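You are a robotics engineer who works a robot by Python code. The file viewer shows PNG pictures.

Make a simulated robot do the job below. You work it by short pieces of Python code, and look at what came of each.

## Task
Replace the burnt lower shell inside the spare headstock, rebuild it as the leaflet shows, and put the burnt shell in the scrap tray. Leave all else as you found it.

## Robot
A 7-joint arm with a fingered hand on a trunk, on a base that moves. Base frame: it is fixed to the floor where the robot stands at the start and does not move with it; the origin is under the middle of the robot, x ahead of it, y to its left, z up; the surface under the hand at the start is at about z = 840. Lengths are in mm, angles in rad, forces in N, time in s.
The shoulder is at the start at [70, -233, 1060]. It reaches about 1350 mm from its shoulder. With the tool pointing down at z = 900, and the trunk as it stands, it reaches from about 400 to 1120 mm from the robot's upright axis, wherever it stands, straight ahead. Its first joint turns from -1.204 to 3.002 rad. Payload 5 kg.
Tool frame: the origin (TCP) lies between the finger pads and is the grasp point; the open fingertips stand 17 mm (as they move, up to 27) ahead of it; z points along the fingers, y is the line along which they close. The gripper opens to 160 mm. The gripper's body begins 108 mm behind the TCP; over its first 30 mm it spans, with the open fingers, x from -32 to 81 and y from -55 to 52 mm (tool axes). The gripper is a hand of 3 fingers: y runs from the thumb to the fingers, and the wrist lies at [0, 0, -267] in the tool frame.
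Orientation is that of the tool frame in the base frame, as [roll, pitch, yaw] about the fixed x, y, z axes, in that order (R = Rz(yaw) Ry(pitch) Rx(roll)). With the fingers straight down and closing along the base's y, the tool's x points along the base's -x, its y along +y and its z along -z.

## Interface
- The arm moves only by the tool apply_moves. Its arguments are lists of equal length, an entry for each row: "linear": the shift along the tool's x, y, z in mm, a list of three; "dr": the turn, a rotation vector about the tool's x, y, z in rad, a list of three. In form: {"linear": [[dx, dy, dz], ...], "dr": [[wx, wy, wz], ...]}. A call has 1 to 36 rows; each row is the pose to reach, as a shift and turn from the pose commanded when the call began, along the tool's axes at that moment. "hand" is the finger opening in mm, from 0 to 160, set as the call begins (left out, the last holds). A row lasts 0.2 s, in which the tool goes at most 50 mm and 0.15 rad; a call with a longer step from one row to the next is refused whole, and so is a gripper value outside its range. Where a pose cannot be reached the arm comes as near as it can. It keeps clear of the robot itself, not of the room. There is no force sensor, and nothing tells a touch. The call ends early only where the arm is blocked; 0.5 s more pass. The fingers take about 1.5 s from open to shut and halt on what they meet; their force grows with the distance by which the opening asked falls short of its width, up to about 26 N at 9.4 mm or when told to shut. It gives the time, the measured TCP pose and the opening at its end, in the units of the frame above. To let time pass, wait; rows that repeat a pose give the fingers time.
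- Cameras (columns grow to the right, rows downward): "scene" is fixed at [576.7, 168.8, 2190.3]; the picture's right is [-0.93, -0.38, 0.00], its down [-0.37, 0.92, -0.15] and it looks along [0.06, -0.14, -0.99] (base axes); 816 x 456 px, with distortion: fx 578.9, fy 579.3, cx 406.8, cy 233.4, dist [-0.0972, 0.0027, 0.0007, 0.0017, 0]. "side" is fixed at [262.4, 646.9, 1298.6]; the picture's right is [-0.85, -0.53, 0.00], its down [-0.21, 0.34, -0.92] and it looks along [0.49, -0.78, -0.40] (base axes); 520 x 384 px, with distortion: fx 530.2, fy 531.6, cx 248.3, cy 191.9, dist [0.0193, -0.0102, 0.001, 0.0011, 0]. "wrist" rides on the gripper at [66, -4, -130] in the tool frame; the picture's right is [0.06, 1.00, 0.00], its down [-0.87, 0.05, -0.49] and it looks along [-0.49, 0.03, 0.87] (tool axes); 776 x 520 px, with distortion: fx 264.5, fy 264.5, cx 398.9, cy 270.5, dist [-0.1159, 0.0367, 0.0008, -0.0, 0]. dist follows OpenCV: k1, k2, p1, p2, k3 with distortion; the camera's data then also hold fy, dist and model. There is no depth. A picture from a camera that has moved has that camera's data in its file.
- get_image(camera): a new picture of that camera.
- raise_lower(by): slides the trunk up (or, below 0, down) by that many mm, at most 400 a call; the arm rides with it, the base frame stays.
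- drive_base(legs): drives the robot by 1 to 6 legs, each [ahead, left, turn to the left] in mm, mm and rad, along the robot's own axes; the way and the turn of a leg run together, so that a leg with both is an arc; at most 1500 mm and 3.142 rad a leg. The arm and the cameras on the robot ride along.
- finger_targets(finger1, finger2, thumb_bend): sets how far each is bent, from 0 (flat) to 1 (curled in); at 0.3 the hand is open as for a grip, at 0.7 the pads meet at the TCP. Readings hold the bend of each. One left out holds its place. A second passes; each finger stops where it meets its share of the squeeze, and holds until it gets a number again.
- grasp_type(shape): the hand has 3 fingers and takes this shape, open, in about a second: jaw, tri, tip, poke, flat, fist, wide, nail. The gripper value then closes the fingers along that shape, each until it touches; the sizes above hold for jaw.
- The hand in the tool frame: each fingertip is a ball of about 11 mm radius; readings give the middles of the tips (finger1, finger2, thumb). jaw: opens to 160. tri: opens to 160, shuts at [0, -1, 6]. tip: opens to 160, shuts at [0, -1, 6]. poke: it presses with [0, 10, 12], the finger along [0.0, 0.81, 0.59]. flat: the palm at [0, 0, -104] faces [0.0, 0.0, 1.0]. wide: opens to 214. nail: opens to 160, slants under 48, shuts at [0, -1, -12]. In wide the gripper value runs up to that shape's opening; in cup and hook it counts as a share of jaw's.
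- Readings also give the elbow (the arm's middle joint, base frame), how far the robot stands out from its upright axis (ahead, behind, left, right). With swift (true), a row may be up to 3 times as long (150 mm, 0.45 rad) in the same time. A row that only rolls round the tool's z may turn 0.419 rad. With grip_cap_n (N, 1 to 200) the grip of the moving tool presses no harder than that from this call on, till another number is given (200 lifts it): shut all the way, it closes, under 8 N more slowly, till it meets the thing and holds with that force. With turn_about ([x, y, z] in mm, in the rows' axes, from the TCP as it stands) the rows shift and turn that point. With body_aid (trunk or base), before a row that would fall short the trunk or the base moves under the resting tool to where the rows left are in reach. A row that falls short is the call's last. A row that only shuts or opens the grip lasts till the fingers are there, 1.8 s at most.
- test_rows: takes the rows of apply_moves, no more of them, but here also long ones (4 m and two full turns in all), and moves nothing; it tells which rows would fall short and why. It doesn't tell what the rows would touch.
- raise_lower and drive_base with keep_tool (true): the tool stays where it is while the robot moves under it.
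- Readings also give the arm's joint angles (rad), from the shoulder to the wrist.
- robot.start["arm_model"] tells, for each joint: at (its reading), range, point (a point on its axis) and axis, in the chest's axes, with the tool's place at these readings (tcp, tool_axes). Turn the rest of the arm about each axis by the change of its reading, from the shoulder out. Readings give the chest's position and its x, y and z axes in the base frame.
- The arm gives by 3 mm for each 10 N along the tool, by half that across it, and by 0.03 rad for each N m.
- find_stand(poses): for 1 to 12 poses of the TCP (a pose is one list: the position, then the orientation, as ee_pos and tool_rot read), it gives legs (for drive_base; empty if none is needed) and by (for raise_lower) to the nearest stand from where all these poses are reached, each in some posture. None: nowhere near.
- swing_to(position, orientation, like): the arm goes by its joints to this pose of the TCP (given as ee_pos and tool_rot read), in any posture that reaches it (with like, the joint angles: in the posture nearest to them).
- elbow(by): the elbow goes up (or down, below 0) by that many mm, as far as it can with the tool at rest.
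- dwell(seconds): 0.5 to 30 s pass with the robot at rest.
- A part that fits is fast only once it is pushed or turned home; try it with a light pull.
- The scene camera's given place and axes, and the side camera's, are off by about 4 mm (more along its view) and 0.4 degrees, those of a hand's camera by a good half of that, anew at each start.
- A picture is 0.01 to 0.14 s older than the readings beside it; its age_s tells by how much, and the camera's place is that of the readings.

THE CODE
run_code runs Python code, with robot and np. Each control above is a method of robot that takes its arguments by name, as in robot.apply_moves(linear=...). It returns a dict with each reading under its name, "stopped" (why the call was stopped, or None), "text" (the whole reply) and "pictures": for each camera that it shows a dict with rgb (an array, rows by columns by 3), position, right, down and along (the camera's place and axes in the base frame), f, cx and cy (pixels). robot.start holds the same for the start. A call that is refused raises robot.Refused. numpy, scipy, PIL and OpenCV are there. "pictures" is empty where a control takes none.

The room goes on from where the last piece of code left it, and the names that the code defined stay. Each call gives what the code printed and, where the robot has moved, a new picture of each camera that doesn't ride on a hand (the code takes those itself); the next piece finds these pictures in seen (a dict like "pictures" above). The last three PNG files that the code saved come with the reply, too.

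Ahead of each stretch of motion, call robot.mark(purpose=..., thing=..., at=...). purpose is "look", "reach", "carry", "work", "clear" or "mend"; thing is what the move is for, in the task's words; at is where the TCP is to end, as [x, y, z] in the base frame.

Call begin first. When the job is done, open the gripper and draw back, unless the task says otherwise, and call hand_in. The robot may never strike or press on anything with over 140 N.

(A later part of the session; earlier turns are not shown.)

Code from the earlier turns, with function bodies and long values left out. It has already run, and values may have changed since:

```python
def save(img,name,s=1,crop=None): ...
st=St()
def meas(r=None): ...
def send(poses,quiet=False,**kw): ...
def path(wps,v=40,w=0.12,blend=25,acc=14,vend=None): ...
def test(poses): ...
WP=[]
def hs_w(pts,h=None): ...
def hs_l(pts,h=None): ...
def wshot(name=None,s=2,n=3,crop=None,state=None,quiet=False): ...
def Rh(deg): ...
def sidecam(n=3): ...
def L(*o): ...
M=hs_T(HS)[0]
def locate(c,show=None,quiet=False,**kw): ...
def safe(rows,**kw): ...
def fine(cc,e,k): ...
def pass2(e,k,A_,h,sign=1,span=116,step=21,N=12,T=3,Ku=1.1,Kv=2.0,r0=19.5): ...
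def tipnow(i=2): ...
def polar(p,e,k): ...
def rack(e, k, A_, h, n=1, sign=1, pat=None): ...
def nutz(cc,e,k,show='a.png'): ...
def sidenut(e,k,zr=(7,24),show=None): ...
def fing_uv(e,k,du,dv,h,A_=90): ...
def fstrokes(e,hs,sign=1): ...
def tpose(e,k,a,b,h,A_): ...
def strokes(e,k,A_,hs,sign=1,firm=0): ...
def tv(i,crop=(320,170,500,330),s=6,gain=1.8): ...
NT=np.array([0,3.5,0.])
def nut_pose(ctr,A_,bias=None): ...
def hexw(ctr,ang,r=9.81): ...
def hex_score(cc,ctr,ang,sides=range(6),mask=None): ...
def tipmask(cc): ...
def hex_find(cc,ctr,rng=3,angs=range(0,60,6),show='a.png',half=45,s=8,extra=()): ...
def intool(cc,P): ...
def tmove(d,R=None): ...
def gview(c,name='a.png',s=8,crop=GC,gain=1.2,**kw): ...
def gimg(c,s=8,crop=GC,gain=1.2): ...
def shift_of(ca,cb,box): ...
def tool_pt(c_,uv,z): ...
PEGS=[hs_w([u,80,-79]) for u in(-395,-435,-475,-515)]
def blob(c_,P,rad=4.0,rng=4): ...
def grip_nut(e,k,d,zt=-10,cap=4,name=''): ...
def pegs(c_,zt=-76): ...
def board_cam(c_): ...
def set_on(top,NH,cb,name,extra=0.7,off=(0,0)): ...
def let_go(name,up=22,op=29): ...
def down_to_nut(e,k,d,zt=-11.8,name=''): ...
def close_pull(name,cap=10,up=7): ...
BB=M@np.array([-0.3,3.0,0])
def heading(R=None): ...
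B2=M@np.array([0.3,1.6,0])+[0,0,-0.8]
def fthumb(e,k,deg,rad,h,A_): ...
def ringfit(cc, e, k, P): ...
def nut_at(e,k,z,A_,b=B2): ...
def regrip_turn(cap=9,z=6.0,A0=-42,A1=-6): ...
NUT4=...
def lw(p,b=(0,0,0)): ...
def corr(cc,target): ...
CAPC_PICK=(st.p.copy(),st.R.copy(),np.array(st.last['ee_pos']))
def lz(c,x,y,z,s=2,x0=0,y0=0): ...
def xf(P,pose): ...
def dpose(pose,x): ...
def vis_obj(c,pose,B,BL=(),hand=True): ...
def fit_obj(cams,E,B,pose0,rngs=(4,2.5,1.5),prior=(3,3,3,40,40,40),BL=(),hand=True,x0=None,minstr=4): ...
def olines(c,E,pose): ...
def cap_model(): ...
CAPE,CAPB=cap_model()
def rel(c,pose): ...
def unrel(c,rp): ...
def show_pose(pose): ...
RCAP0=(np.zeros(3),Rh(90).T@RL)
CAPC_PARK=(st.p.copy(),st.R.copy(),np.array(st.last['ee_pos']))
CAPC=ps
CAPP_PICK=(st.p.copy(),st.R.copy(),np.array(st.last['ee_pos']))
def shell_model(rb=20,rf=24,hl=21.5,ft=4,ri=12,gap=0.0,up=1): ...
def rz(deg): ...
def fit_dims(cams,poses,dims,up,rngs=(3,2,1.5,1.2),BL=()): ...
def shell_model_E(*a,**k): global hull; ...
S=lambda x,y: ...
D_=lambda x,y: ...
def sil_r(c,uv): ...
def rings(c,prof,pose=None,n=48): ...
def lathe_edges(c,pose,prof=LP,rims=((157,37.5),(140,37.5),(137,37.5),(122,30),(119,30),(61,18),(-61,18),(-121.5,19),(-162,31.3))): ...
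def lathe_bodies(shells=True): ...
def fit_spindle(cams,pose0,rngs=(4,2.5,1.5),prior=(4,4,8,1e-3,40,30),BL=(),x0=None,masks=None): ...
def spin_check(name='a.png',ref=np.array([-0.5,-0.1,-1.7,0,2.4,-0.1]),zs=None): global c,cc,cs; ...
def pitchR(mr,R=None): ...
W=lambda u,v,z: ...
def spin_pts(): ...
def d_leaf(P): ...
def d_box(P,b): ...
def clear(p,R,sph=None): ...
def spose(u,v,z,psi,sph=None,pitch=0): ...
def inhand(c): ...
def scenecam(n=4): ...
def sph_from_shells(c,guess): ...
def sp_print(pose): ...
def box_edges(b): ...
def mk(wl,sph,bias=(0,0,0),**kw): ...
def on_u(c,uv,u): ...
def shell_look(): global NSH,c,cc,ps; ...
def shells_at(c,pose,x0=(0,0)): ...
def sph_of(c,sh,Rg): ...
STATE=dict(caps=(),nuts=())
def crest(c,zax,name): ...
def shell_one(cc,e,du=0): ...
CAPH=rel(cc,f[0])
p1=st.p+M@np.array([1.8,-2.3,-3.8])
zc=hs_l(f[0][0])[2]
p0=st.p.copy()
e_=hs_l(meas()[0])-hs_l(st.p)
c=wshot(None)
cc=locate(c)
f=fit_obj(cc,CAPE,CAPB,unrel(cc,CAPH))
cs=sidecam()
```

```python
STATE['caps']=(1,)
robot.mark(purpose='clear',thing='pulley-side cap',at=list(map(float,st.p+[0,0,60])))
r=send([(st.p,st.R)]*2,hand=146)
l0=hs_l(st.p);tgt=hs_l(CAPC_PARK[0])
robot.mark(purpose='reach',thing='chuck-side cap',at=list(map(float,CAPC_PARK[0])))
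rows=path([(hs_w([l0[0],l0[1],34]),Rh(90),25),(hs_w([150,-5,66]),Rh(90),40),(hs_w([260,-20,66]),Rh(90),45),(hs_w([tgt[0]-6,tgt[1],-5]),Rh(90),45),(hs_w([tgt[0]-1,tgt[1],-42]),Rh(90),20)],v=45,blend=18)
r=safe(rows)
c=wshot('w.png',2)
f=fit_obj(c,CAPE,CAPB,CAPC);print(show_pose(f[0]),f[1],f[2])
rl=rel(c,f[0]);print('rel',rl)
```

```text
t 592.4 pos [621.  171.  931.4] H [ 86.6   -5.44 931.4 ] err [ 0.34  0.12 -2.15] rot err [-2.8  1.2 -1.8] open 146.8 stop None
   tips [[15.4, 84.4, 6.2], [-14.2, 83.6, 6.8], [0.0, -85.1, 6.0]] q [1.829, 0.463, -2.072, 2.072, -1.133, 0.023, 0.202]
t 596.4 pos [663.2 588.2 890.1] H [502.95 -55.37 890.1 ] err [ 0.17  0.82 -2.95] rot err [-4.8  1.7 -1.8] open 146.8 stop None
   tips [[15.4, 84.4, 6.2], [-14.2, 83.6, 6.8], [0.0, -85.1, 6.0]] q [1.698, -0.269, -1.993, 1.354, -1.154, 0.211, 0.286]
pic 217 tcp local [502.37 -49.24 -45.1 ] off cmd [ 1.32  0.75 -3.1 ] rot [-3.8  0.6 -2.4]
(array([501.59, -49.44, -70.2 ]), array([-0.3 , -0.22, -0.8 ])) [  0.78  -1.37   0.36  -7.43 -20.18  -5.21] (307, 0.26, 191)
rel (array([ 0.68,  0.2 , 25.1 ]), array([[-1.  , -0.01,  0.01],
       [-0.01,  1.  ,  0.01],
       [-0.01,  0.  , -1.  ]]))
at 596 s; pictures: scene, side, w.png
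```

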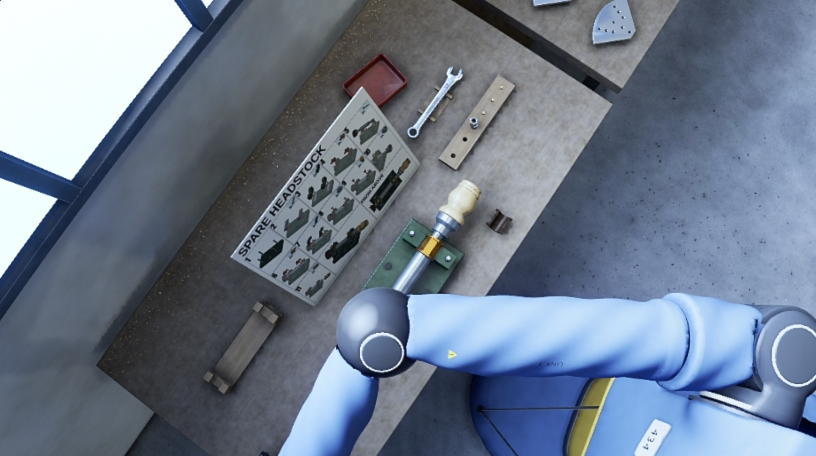

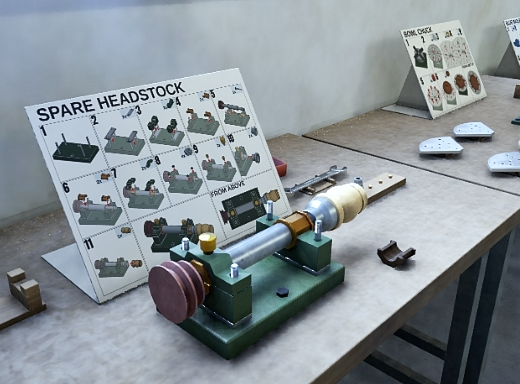

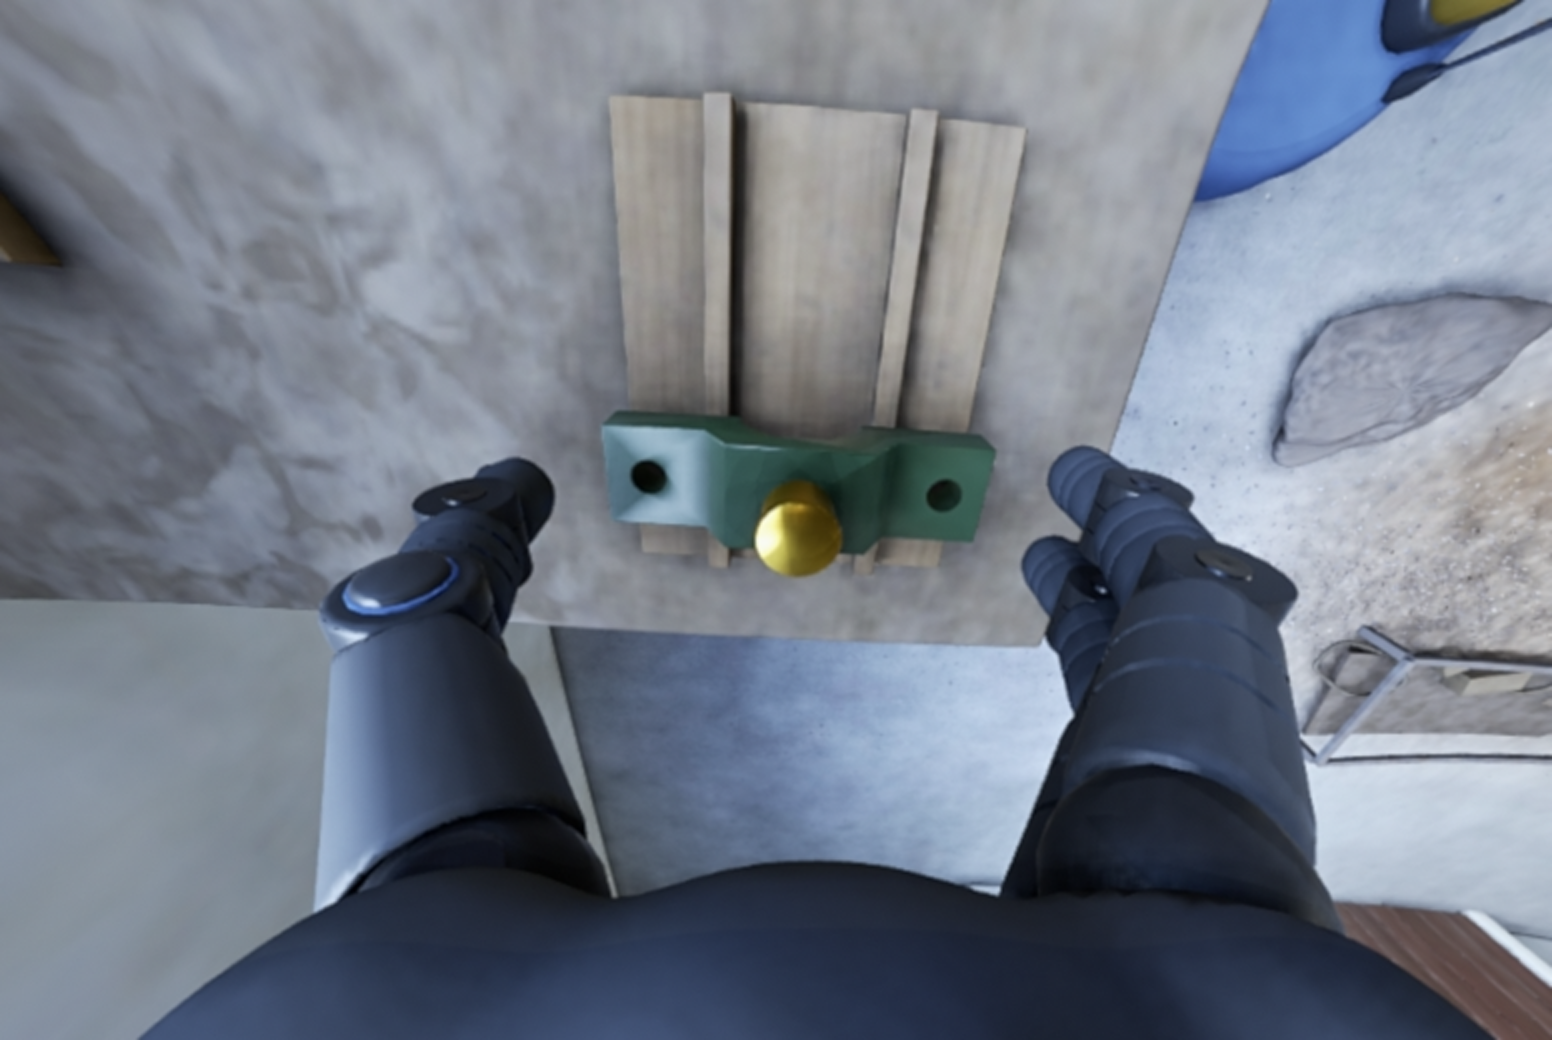

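```python
p1=st.p+c['R']@np.array([0.5,0.2,25.6])
robot.mark(purpose='reach',thing='chuck-side cap',at=list(map(float,p1)))
r=safe(path([(p1,st.R,12)],v=12,acc=7),hand=138)
r=send([(st.p,st.R)]*4,hand=100,grip_cap_n=200)
c=wshot(None)
f=fit_obj(c,CAPE,CAPB,unrel(c,RCAP0));print(show_pose(f[0]),f[1],f[2]);rl=rel(c,f[0]);print('rel',rl)
assert 114<r['opening']<120 and np.abs(rl[0]).max()<3
l0=hs_l(st.p)
robot.mark(purpose='carry',thing='chuck-side cap',at=list(map(float,lw((-84.4,0,0),B2))))
rows=path([(hs_w([l0[0],l0[1],-35]),Rh(90),18),(hs_w([430,-44,40]),Rh(90),38),(hs_w([230,-18,74]),Rh(90),45),(hs_w([20,-4,74]),Rh(90),45),(hs_w([-76,-2.2,64]),Rh(90),30),(hs_w([-84.8,-2.2,50]),Rh(90),12),(hs_w([-84.8,-2.2,35]),Rh(90),8)],v=45,blend=14)
r=safe(rows)
c=wshot('w.png',2);cc=locate(c)
f=fit_obj(cc,CAPE,CAPB,unrel(cc,rl));print(show_pose(f[0]),f[1],f[2]);CAPH=rel(cc,f[0]);print('rel',CAPH)
```

```text
t 597.7 pos [663.  585.5 864.8] H [500.27 -54.97 864.8 ] err [ 0.29 -1.33 -2.65] rot err [-4.8  1.7 -1.8] open 132.7 stop None
   tips [[15.0, 74.7, 6.5], [-15.0, 75.4, 7.6], [-0.2, -75.5, 6.3]] q [1.677, -0.278, -2.026, 1.342, -1.124, 0.202, 0.288]
t 599.2 pos [662.7 585.9 864.5] H [500.59 -55.35 864.5 ] err [-0.01 -0.93 -2.95] rot err [-2.7 -3.1 -1.8] open 117.6 stop None
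   tips [[15.2, 69.7, 5.8], [-15.1, 69.2, 5.1], [0.4, -70.3, 5.3]] q [1.677, -0.278, -2.026, 1.346, -1.124, 0.197, 0.29]
pic 218 tcp local [499.88 -49.44 -70.74] off cmd [-0.57  0.74 -3.15] rot [-5.3 -4.6 -0.8]
(array([501.24, -49.26, -69.82]), array([ 0.37,  0.76, -0.4 ])) [ 1.35 -0.19  0.93 12.09  9.08 -6.13] (276, 0.24, 171)
rel (array([-1.35, -0.19, -0.93]), array([[-1.  , -0.01, -0.01],
       [-0.01,  1.  , -0.01],
       [ 0.01, -0.01, -1.  ]]))
t 604.7 pos [584.6   4.1 969.8] H [-84.22  -4.52 969.8 ] err [ 0.68 -0.83 -0.25] rot err [-2.8  1.2 -1.8] open 117.1 stop None
   tips [[15.4, 68.7, 5.7], [-15.1, 69.2, 5.1], [0.2, -70.9, 4.9]] q [1.93, 0.796, -2.133, 2.224, -1.19, 0.017, 0.007]
pic 219 tcp local [-83.45   0.79  34.72] off cmd [ 1.35  2.99 -0.28] rot [-3.7 -0.5 -2.9]
  fit: tcp shift [-0.9  -1.13 -0.25] rot [-1.65  0.54  0.66] n 175 md 0.19
(array([-83.19,  -0.06,  35.28]), array([ 1.07,  0.19, -0.33])) [ -0.19  -0.09  -0.12   7.84 -11.     2.71] (305, 0.23, 201)
rel (array([-1.16, -0.28, -0.81]), array([[-1.  , -0.  ,  0.  ],
       [-0.  ,  1.  , -0.02],
       [-0.  , -0.02, -1.  ]]))
at 605 s; pictures: scene, side, w.png
```

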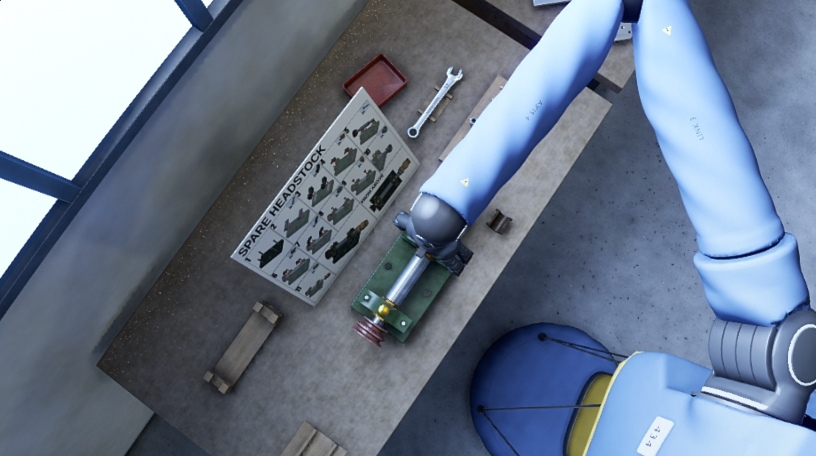

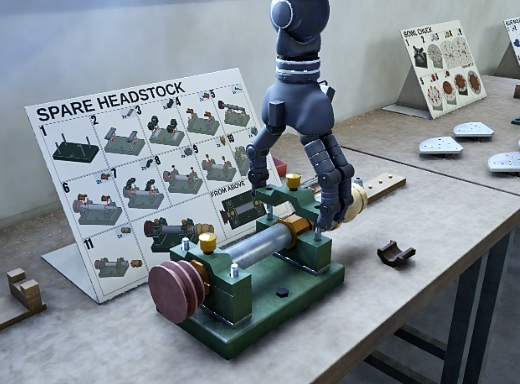

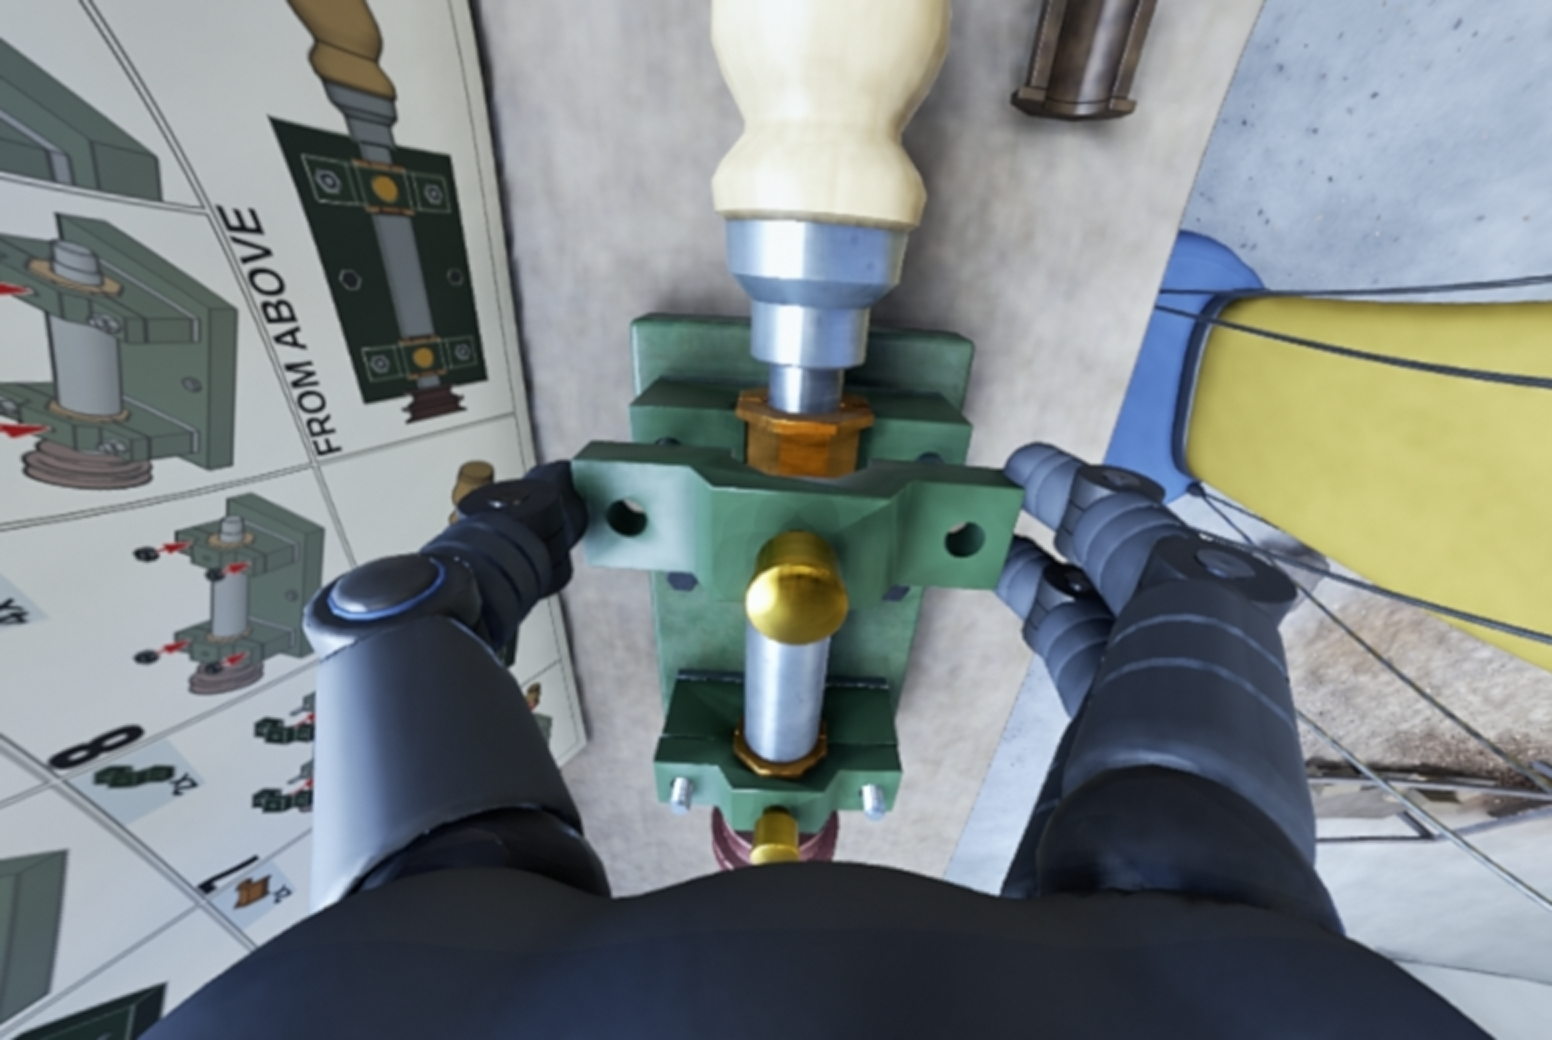

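```python
def capshot():
    global c,cc,f
    e_=hs_l(meas()[0])-hs_l(st.p)
    c=wshot(None,quiet=True);cc=locate(c,quiet=True)
    f=fit_obj(cc,CAPE,CAPB,unrel(cc,CAPH));print('ee-cmd',e_,'ee',hs_l(meas()[0]),'cap',show_pose(f[0]),f[2],'rel',rel(cc,f[0])[0])
    return hs_l(f[0][0]),e_
p1=st.p+M@np.array([-1.6,0.2,-2.6]);R1=rz(0.3)@st.R
r=safe([(st.p+(p1-st.p)*0.6,R1),(p1,R1)],quiet=True)
q,e_=capshot()
if abs(q[0]+84.7)<0.7 and abs(q[1])<0.8:
    r=safe(path([(st.p+M@np.array([0,0.3,-9]),st.R,3)],v=3,acc=3),quiet=True)
    q,e_=capshot()
    if q[2]<26.5:
        r=safe(path([(st.p+M@np.array([np.clip(-84.2-q[0],-1,1),np.clip(-q[1],-1,1),12.5-q[2]]),st.R,5)],v=5,acc=4),quiet=True)
        q,e_=capshot()
save(c['rgb'],'w.png',3,(220,130,570,350))
```

```text
ee-cmd [ 1.33  1.48 -2.15] ee [-85.07  -0.52  30.25] cap (array([-82.89,   0.09,  32.65]), array([ 0.75,  0.19, -0.01])) (294, 0.23, 198) rel [-1.45 -0.46 -0.17]
at 606 s; pictures: scene, side, w.png
```

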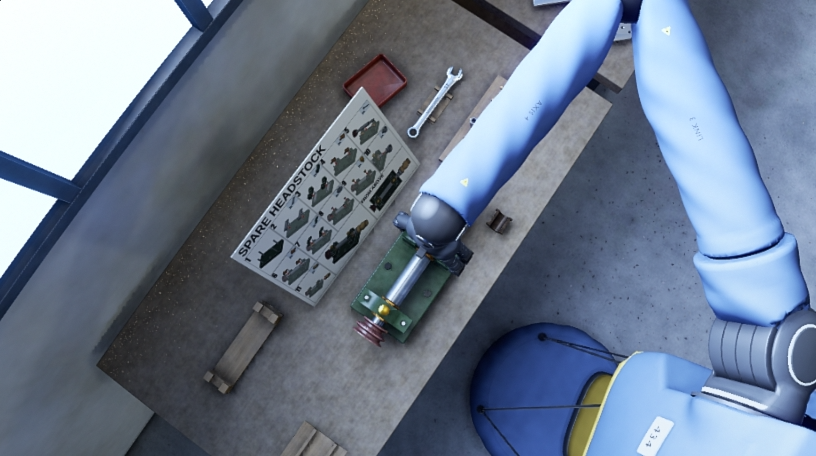

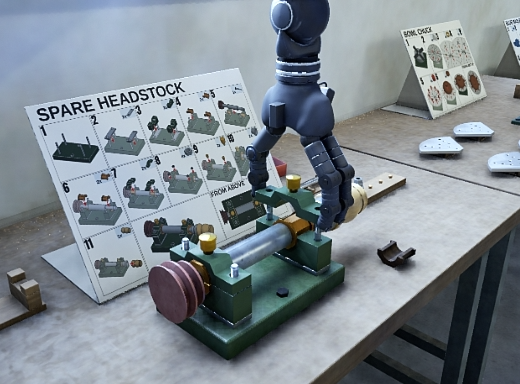

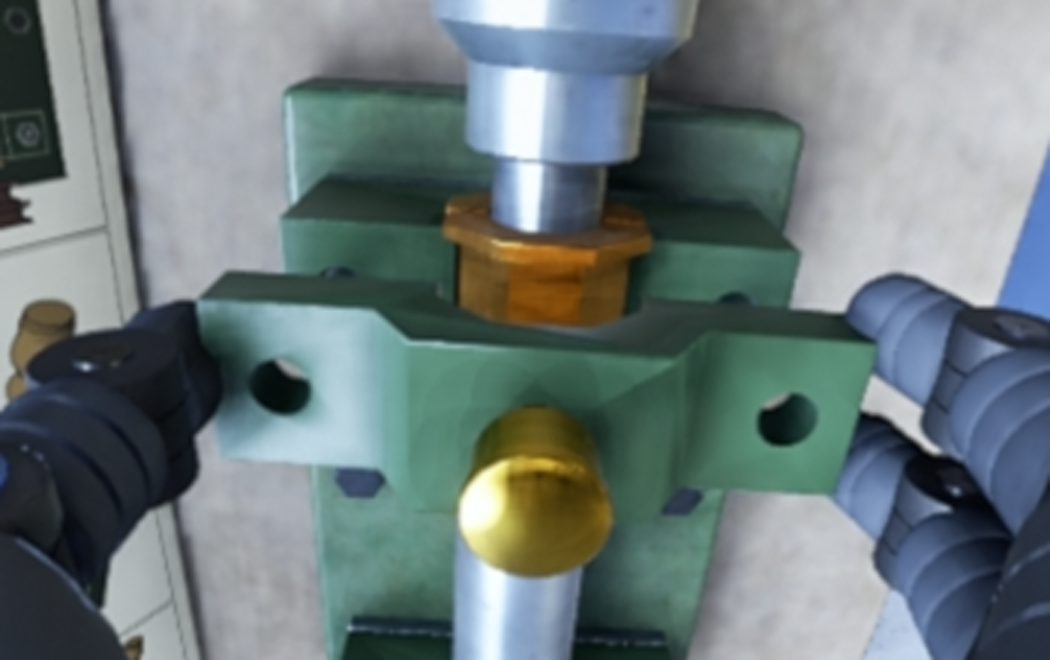

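```python
p1=st.p+M@np.array([-1.8,0.0,-0.6])
r=safe([(p1,st.R)],quiet=True)
q,e_=capshot()
if abs(q[0]+84.7)<0.8 and abs(q[1])<0.9:
    r=safe(path([(st.p+M@np.array([0.3,0.3,-9]),st.R,3)],v=3,acc=3),quiet=True)
    q,e_=capshot()
    if q[2]<26.5:
        r=safe(path([(st.p+M@np.array([np.clip(-84.2-q[0],-1,1),np.clip(-q[1],-1,1),12.5-q[2]]),st.R,5)],v=5,acc=4),quiet=True)
        q,e_=capshot()
save(c['rgb'],'w.png',3,(220,130,570,350))
```

```text
ee-cmd [-1.11  1.29 -0.75] ee [-89.31  -0.71  31.05] cap (array([-84.45,   0.12,  32.09]), array([0.98, 0.18, 0.05])) (307, 0.24, 199) rel [-1.23 -0.32 -0.63]
ee-cmd [-0.75  1.66 -1.65] ee [-88.65  -0.04  21.15] cap (array([-85.4 ,   0.83,  23.56]), array([1.12, 0.12, 0.3 ])) (293, 0.25, 189) rel [-1.17 -0.17 -0.92]
ee-cmd [ 0.42  0.28 -1.19] ee [-86.48  -2.26  10.55] cap (array([-84.44,  -0.7 ,  12.32]), array([1.15, 0.18, 0.34])) (291, 0.23, 196) rel [-1.26 -0.34 -0.56]
at 608 s; pictures: scene, side, w.png
```

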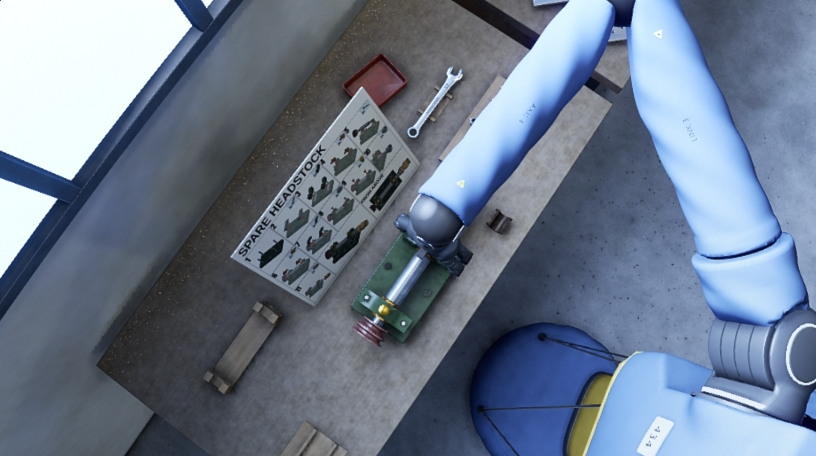

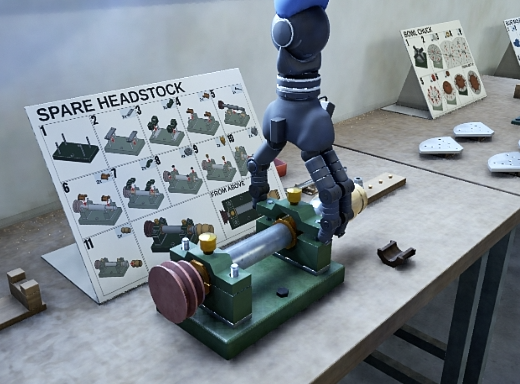

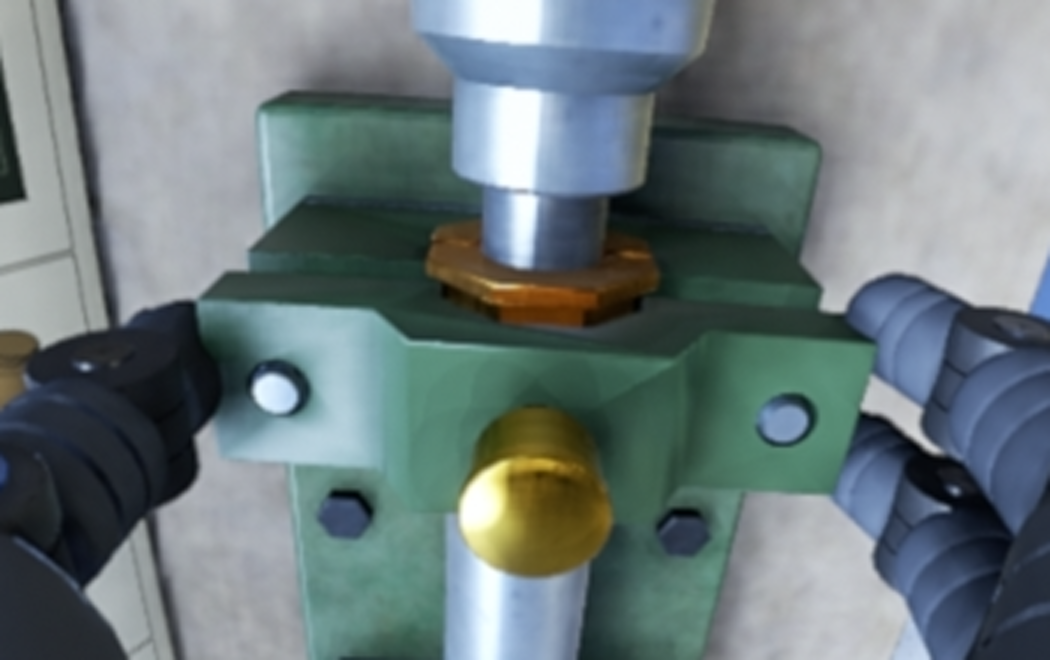

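```python
p0=st.p.copy();R1=rz(-0.2)@st.R
r=safe(path([(p0+M@np.array([0.2,0.5,-6]),R1,3),(p0+M@np.array([0.0,0.6,-13.0]),R1,3)],v=3,acc=3,blend=1),quiet=True)
q,e_=capshot();print('pick',hs_l(CAPC_PICK[2]))
save(c['rgb'],'w.png',3,(220,130,570,350))
cs=sidecam();save(cs['rgb'],'s.png',7,(230,170,390,300))
```

```text
ee-cmd [-0.65  1.35 -0.69] ee [-87.55  -0.59  -1.95] cap (array([-85.17,   0.76,   0.26]), array([ 0.75, -0.33,  0.22])) (276, 0.23, 173) rel [-1.48 -0.48 -0.21]
pick [-85.17  -0.5   -1.65]
at 610 s; pictures: scene, side, w.png, s.png
```

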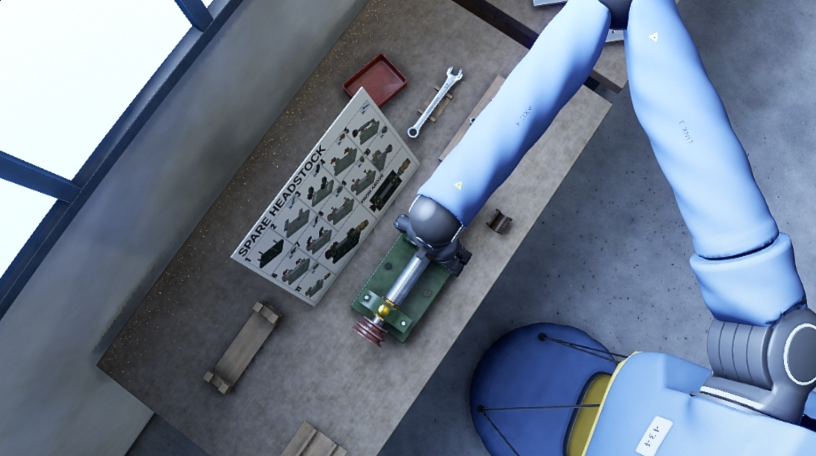

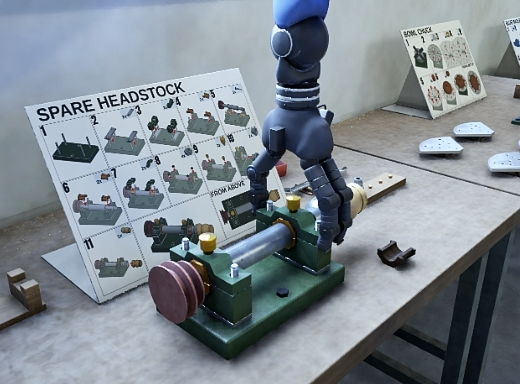

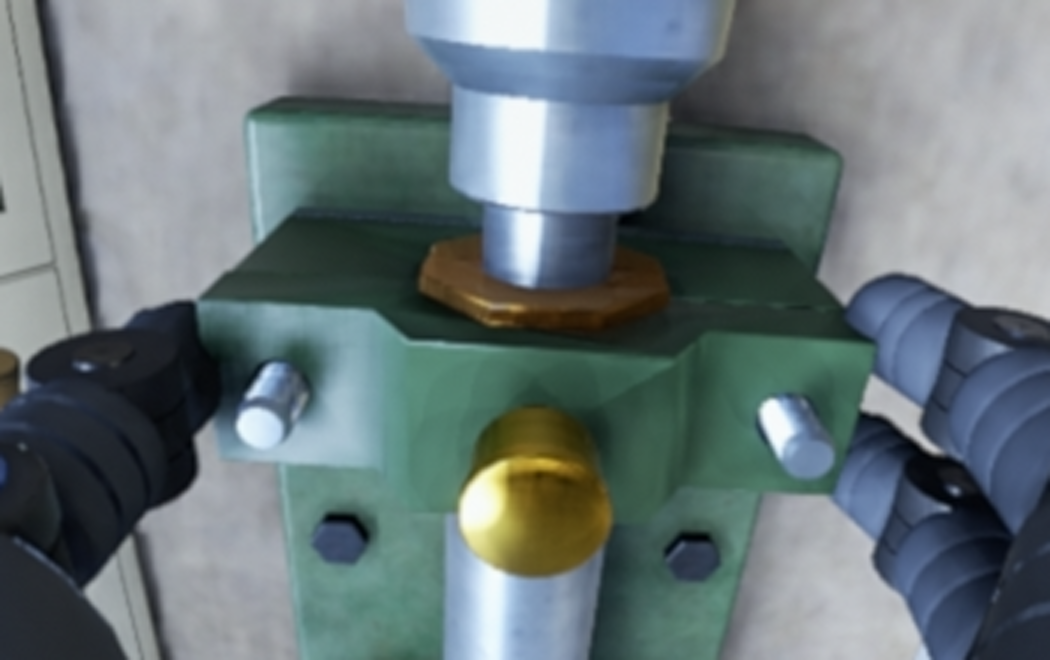

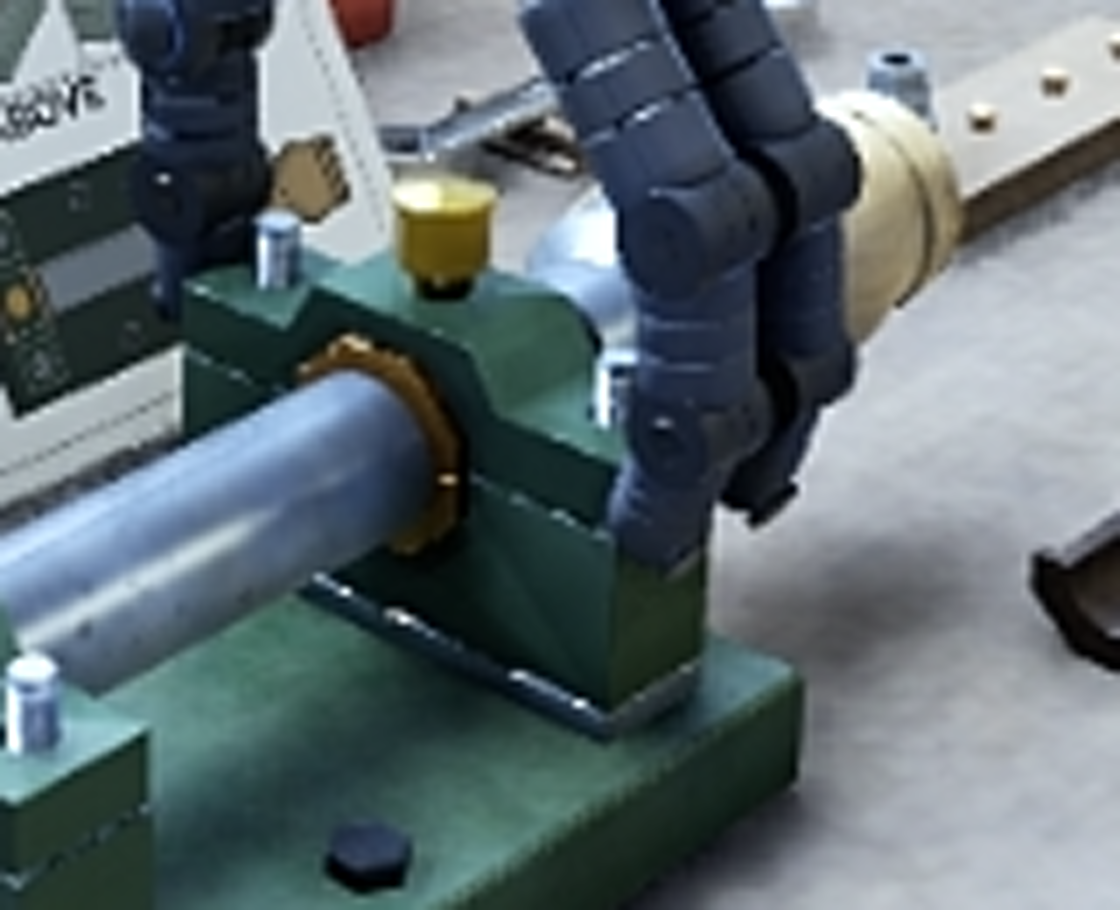

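```python
STATE['caps']=(1,-1)
print(PEGS)
for n in ('NUT1','NUT2','NUT3','NUT4'): print(n,globals()[n])
```

```text
[array([ 597.59, -315.69,  856.05]), array([ 589.  , -354.75,  856.05]), array([ 580.42, -393.82,  856.05]), array([ 571.83, -432.89,  856.05])]
NUT1 [ 598.26 -317.26  862.05]
NUT2 [ 599.1  -315.71  870.05]
NUT3 [ 601.99 -317.02  878.05]
NUT4 [ 602.99 -317.07  886.45]
at 610 s; pictures: none, as the robot has not moved
```

```python
import linecache
ks=[k for k in linecache.cache if k.startswith('code')]
src={k:''.join(linecache.cache[k][2]) for k in ks}
idx=[k for k in ks if 'NUT4' in src[k] or 'NUT3' in src[k] or 'set_on(' in src[k]]
print(idx)
for k in idx[-5:-1]:
    print('#####',k);print(src[k])
```

```text
['code139', 'code145', 'code146', 'code169', 'code170', 'code250']
##### code145
cb=set_on(TOP,NH,cb,'near pulley-side cap nut',off=(-0.3,0.1))
d=intool(cb,TOP)-NH-[0,0,8]
if np.hypot(d[0],d[1])<2.2 and abs(d[2])<2:
    c=let_go('near pulley-side cap nut',op=25);cb=board_cam(c)
    NUT3,a3,s_=hex_find(cb,NUT2+[0,0,8],show='b.png');print(hs_l(NUT3),a3,s_)
    if s_>28:
        p,R=nut_pose(nutp(1,1,30),-30)
        rows=path([(st.p+[0,0,45],Rh(56)),(hs_w([-280,70,55]),Rh(35)),(hs_w([-85,58,62]),Rh(0)),(hs_w([60,48,60]),Rh(-27)),(p+[0,0,20],R,30),(p,R,20)],v=48,w=0.14,blend=18)
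        print(len(rows))
        robot.mark(purpose='reach',thing='far pulley-side cap nut',at=list(map(float,p-[0,0,27])))
        safe(rows)
        c=wshot(n=6);cc=locate(c)
        P,a,s_=hex_find(cc,nutp(1,1,14));print(hs_l(P),a,s_,'in tool',intool(cc,P))
##### code146
print(np.array(st.last['ee_pos'])-st.p)
send([tmove([0.2,0.2,1.8])],quiet=True)
c=let_go('near pulley-side cap nut',op=25);cb=board_cam(c)
NUT3,a3,s_=hex_find(cb,NUT2+[0,0,8],show='b.png');print(hs_l(NUT3),a3,s_)
if s_>28:
    p,R=nut_pose(nutp(1,1,30),-30)
    rows=path([(st.p+[0,0,45],Rh(56)),(hs_w([-280,70,55]),Rh(35)),(hs_w([-85,58,62]),Rh(0)),(hs_w([60,48,60]),Rh(-27)),(p+[0,0,20],R,30),(p,R,20)],v=48,w=0.14,blend=18)
    print(len(rows))
    robot.mark(purpose='reach',thing='far pulley-side cap nut',at=list(map(float,p-[0,0,27])))
    safe(rows)
    c=wshot(n=6);cc=locate(c)
    P,a,s_=hex_find(cc,nutp(1,1,14));print(hs_l(P),a,s_,'in tool',intool(cc,P))
##### code169
NH=in_tool_plane(c,un(1410-910,461,7,GC[0],GC[1]),2,-10.0);print(NH)
TOP=hs_w([-395.4,83.4,-56.6])
R=Rh(60);p=TOP+[0,0,8+12]-R@NH-BB
rows=path([(st.p+[0,0,11],st.R,7),(st.p+[0,0,50],Rh(-5),28),(hs_w([-85,58,66]),Rh(20)),(hs_w([-260,72,58]),Rh(45)),(hs_w([-360,80,22]),Rh(58)),(p+[0,0,22],R,35),(p,R,14)],v=45,w=0.13,blend=18,acc=10)
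print(len(rows))
robot.mark(purpose='carry',thing='far pulley-side cap nut',at=list(map(float,p-[0,0,12])))
safe(rows,grip_cap_n=4)
c=wshot(n=5);cb=board_cam(c);print('top in tool',intool(cb,TOP))
gview(cb,'b.png',lines=[proj(cb,hexw(NUT3,a3+30))])
##### code170
cb=set_on(TOP,NH,cb,'far pulley-side cap nut',extra=-0.6,off=(-0.2,0.1))
print(np.array(st.last['ee_pos'])-st.p)
d=intool(cb,TOP)-NH-[0,0,8]
if np.hypot(d[0],d[1])<2.2 and d[2]<3.2:
    c=let_go('far pulley-side cap nut',op=27);cb=board_cam(c)
    NUT4,a4,s_=hex_find(cb,TOP+[0,0,8],rng=4,show='a.png');print(hs_l(NUT4),a4,s_)
at 610 s; pictures: none, as the robot has not moved
```

```python
for i,c_ in enumerate(WP):
    l=hs_l(c_['tcp'])
    if l[0]<-380 and abs(l[1]-82)<25: print(i,np.round(l,1),round(heading(c_['R'])),c_['tips'])
```

```text
90 [-395.6   82.6  -63.4] 90 [[14.7, 11.0, -12.0], [-15.3, 8.2, -11.0], [-0.1, -14.3, -13.7]]
91 [-395.6   83.5  -76. ] 90 [[14.7, 11.0, -12.0], [-15.2, 8.1, -12.0], [-0.1, -14.3, -13.7]]
92 [-396.    82.6  -56.8] 90 [[14.9, 26.5, -11.0], [-15.1, 25.3, -12.1], [0.3, -27.4, -12.6]]
105 [-396.4   86.7  -61.7] 120 [[15.5, 11.3, -10.9], [-14.5, 12.3, -11.6], [0.0, -15.8, -13.2]]
106 [-395.6   82.4  -74.6] 120 [[14.6, 11.0, -12.0], [-14.5, 12.3, -11.6], [0.0, -15.8, -13.2]]
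107 [-393.3   82.9  -54.4] 120 [[15.8, 24.9, -12.8], [-14.8, 24.8, -12.3], [0.6, -27.2, -13.1]]
115 [-395.    84.3  -54.1] 60 [[14.5, 12.5, -10.4], [-14.6, 9.6, -11.8], [0.1, -15.4, -13.1]]
116 [-397.2   86.4  -64.2] 60 [[15.1, 12.3, -12.1], [-14.6, 9.6, -11.8], [0.1, -15.4, -13.1]]
117 [-396.4   84.8  -47. ] 60 [[15.4, 22.2, -11.7], [-14.5, 22.1, -11.4], [-0.5, -24.8, -13.1]]
151 [-397.2   85.8  -47.8] 60 [[14.6, 11.0, -12.5], [-15.1, 12.0, -12.2], [0.0, -14.2, -13.7]]
152 [-395.2   85.8  -56.6] 60 [[14.6, 10.9, -11.1], [-15.1, 12.0, -12.2], [0.0, -14.2, -13.7]]
153 [-397.8   85.9  -36.7] 60 [[13.6, 23.8, -12.1], [-14.2, 23.5, -11.8], [0.1, -25.2, -14.2]]
at 610 s; pictures: none, as the robot has not moved
```

```python
save(np.vstack([np.hstack([gimg(WP[i],5) for i in row]) for row in ((90,91,92),(105,106,107),(151,152,153))]),'a.png')
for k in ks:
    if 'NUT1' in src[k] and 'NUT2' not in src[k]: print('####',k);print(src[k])
```

```text
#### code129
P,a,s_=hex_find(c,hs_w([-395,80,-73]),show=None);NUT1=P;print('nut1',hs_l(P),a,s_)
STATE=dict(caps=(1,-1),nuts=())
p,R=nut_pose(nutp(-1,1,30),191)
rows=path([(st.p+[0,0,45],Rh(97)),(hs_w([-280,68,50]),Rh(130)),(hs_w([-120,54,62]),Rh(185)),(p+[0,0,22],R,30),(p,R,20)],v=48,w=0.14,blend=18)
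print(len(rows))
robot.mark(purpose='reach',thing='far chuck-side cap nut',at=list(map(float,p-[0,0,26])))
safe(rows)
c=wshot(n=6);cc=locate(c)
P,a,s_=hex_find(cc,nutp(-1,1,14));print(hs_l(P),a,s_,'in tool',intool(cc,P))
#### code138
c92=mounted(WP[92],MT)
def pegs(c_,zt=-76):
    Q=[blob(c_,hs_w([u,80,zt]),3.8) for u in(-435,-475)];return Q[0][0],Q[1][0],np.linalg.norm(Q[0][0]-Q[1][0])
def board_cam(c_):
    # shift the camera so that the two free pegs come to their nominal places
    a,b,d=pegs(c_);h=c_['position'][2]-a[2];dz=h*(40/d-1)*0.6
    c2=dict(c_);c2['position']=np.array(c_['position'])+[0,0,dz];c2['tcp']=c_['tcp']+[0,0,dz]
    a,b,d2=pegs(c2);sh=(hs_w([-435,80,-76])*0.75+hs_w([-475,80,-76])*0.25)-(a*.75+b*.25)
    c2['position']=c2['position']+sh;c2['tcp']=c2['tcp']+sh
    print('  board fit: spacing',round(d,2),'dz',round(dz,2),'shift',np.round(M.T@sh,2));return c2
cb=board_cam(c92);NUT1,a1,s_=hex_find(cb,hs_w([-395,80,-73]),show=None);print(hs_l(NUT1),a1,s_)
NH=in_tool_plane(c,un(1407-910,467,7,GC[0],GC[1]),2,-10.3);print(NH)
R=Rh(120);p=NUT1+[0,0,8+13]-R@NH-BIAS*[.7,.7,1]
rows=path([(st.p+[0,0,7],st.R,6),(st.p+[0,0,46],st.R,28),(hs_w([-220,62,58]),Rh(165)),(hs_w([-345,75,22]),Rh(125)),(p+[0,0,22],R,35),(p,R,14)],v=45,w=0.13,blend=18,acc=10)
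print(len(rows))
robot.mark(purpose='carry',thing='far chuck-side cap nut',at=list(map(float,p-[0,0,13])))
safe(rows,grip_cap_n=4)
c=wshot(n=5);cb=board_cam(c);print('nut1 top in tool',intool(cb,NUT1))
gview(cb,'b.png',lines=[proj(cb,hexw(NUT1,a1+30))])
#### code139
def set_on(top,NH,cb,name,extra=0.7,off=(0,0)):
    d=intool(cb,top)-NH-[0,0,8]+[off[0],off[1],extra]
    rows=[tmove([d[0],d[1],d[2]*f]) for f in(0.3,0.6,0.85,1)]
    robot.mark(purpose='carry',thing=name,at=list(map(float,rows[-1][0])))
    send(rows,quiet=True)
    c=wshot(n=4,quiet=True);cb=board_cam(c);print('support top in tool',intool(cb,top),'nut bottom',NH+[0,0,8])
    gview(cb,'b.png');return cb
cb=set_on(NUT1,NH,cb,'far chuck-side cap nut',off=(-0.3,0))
at 610 s; pictures: a.png
```

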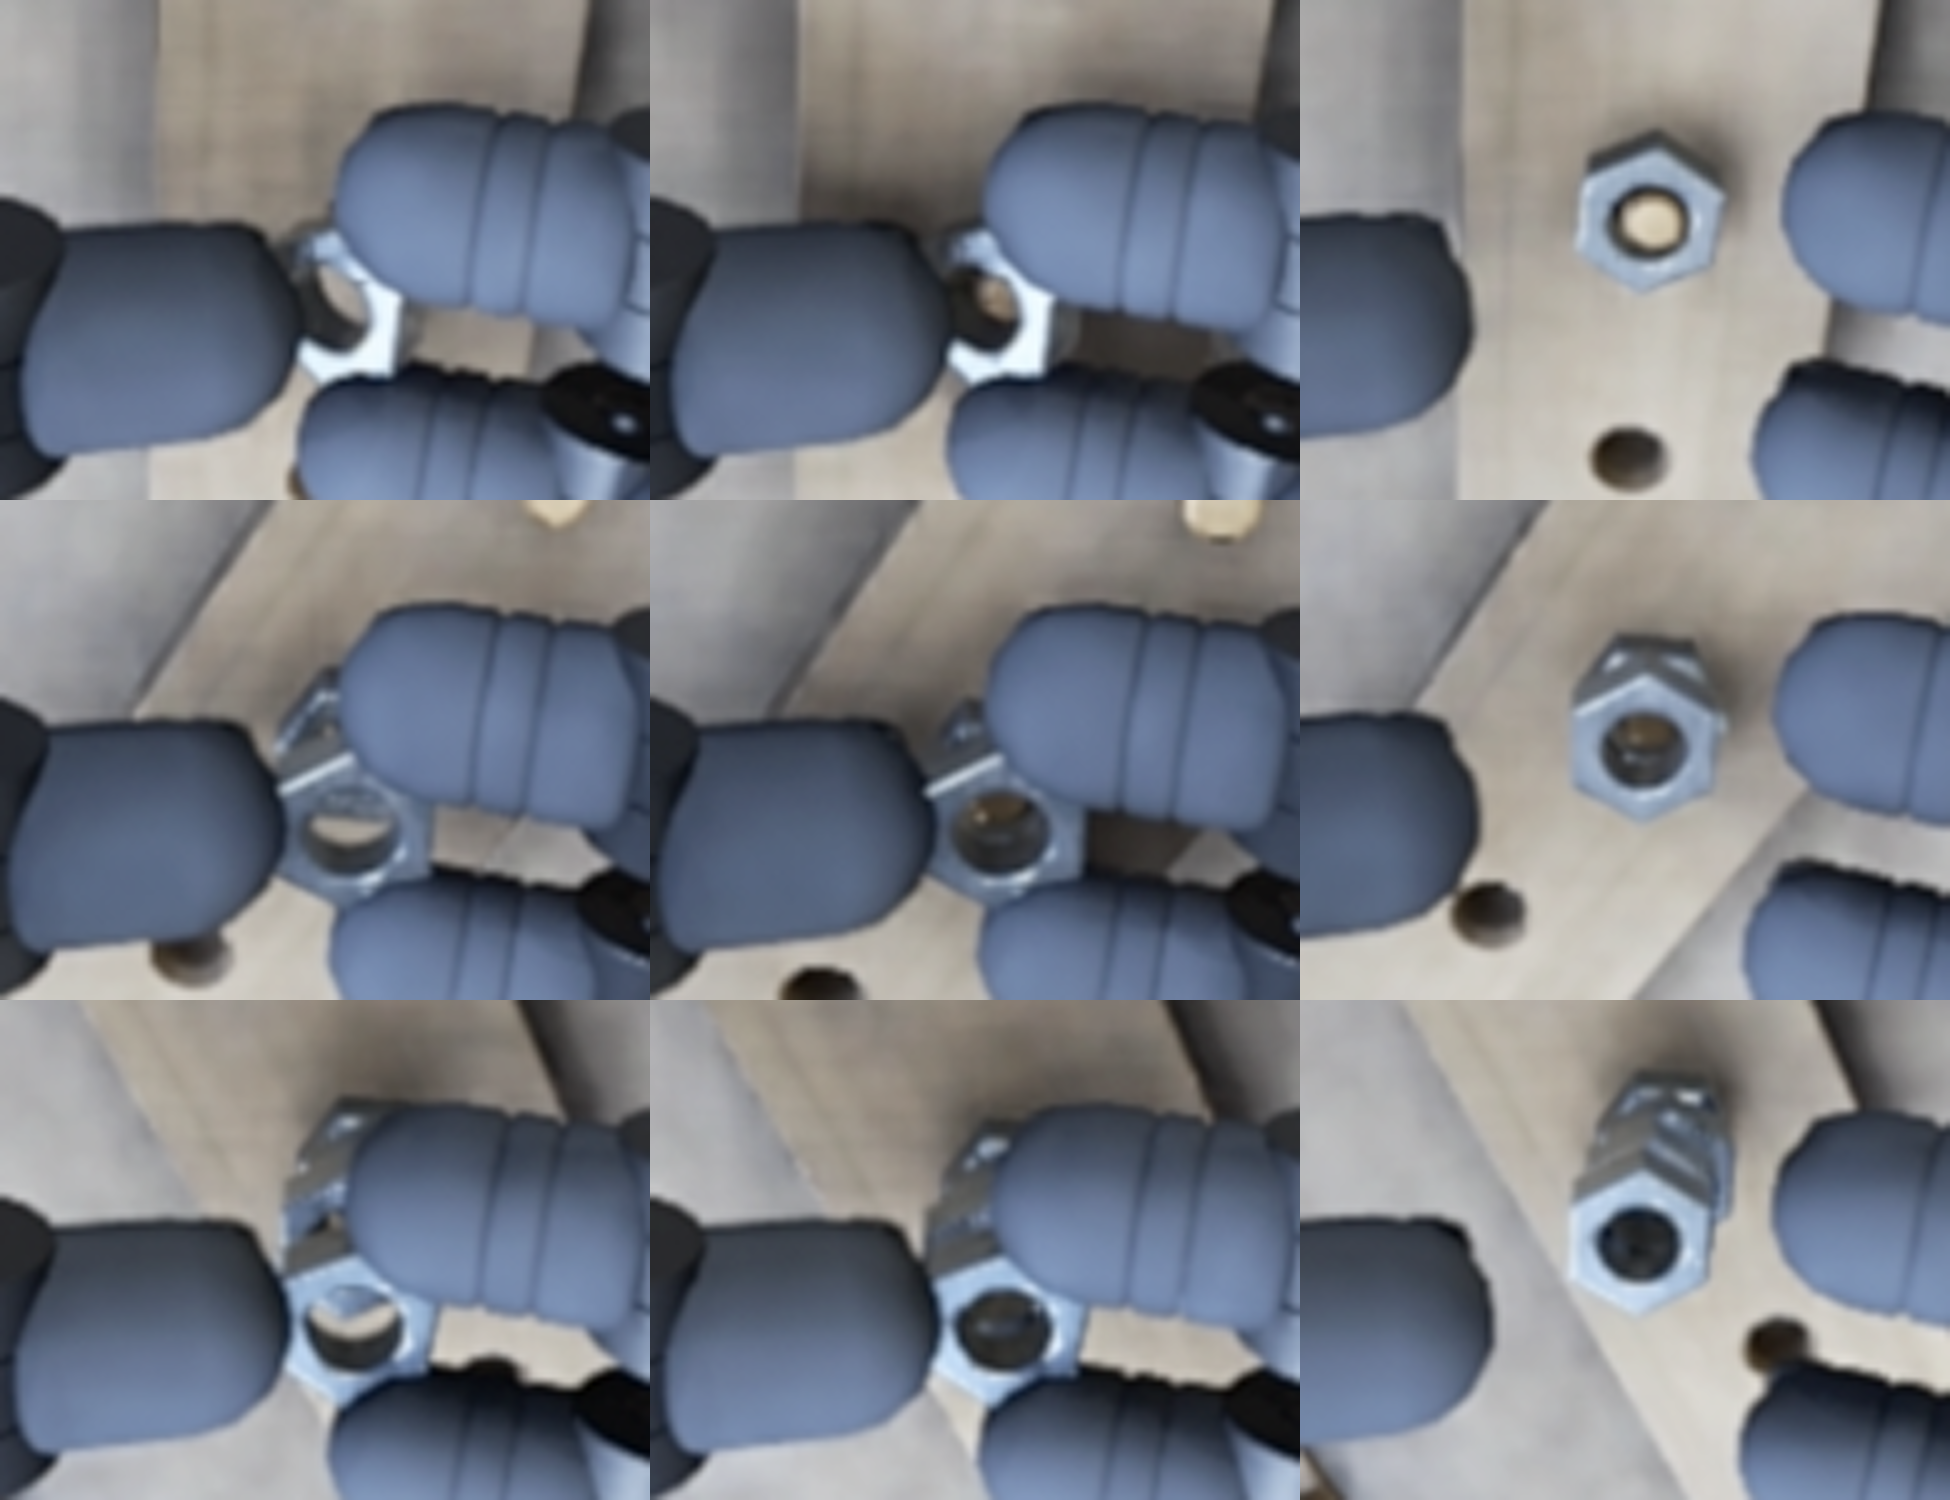

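```python
robot.mark(purpose='clear',thing='chuck-side cap',at=list(map(float,st.p+[0,0,50])))
st.last=robot.grasp_type(shape='nail')
l0=hs_l(st.p)
R=Rh(124);p=NUT4+[0,0,7]-R@NT-BB
rows=path([(hs_w([l0[0],l0[1],36]),Rh(90),25),(hs_w([-140,8,60]),Rh(93),38),(hs_w([-290,55,50]),Rh(110),45),(p+[0,0,32],R,38),(p,R,16)],v=45,w=0.13,blend=18,acc=11)
print(len(rows),[np.round(hs_l(x[0])) for x in rows[:8]])
robot.mark(purpose='reach',thing='near chuck-side cap nut',at=list(map(float,p-[0,0,18])))
t_=test(rows);print(t_)
r=send(rows[:5],quiet=True) if False else None
r=safe(rows,hand=120) if False else None
```

```text
14 [array([-87.,  -2.,   8.]), array([-88.,  -2.,  28.]), array([-105.,    2.,   44.]), array([-138.,    8.,   57.]), array([-178.,   20.,   57.]), array([-220.,   33.,   55.]), array([-263.,   47.,   52.]), array([-300.,   58.,   44.])]
every row is in reach
fingertips at the last pose, as now bent (base frame): [[527.0, -362.0, 886.0], [516.0, -335.0, 887.0], [690.0, -281.0, 888.0]]
at 611 s; pictures: scene, side
```

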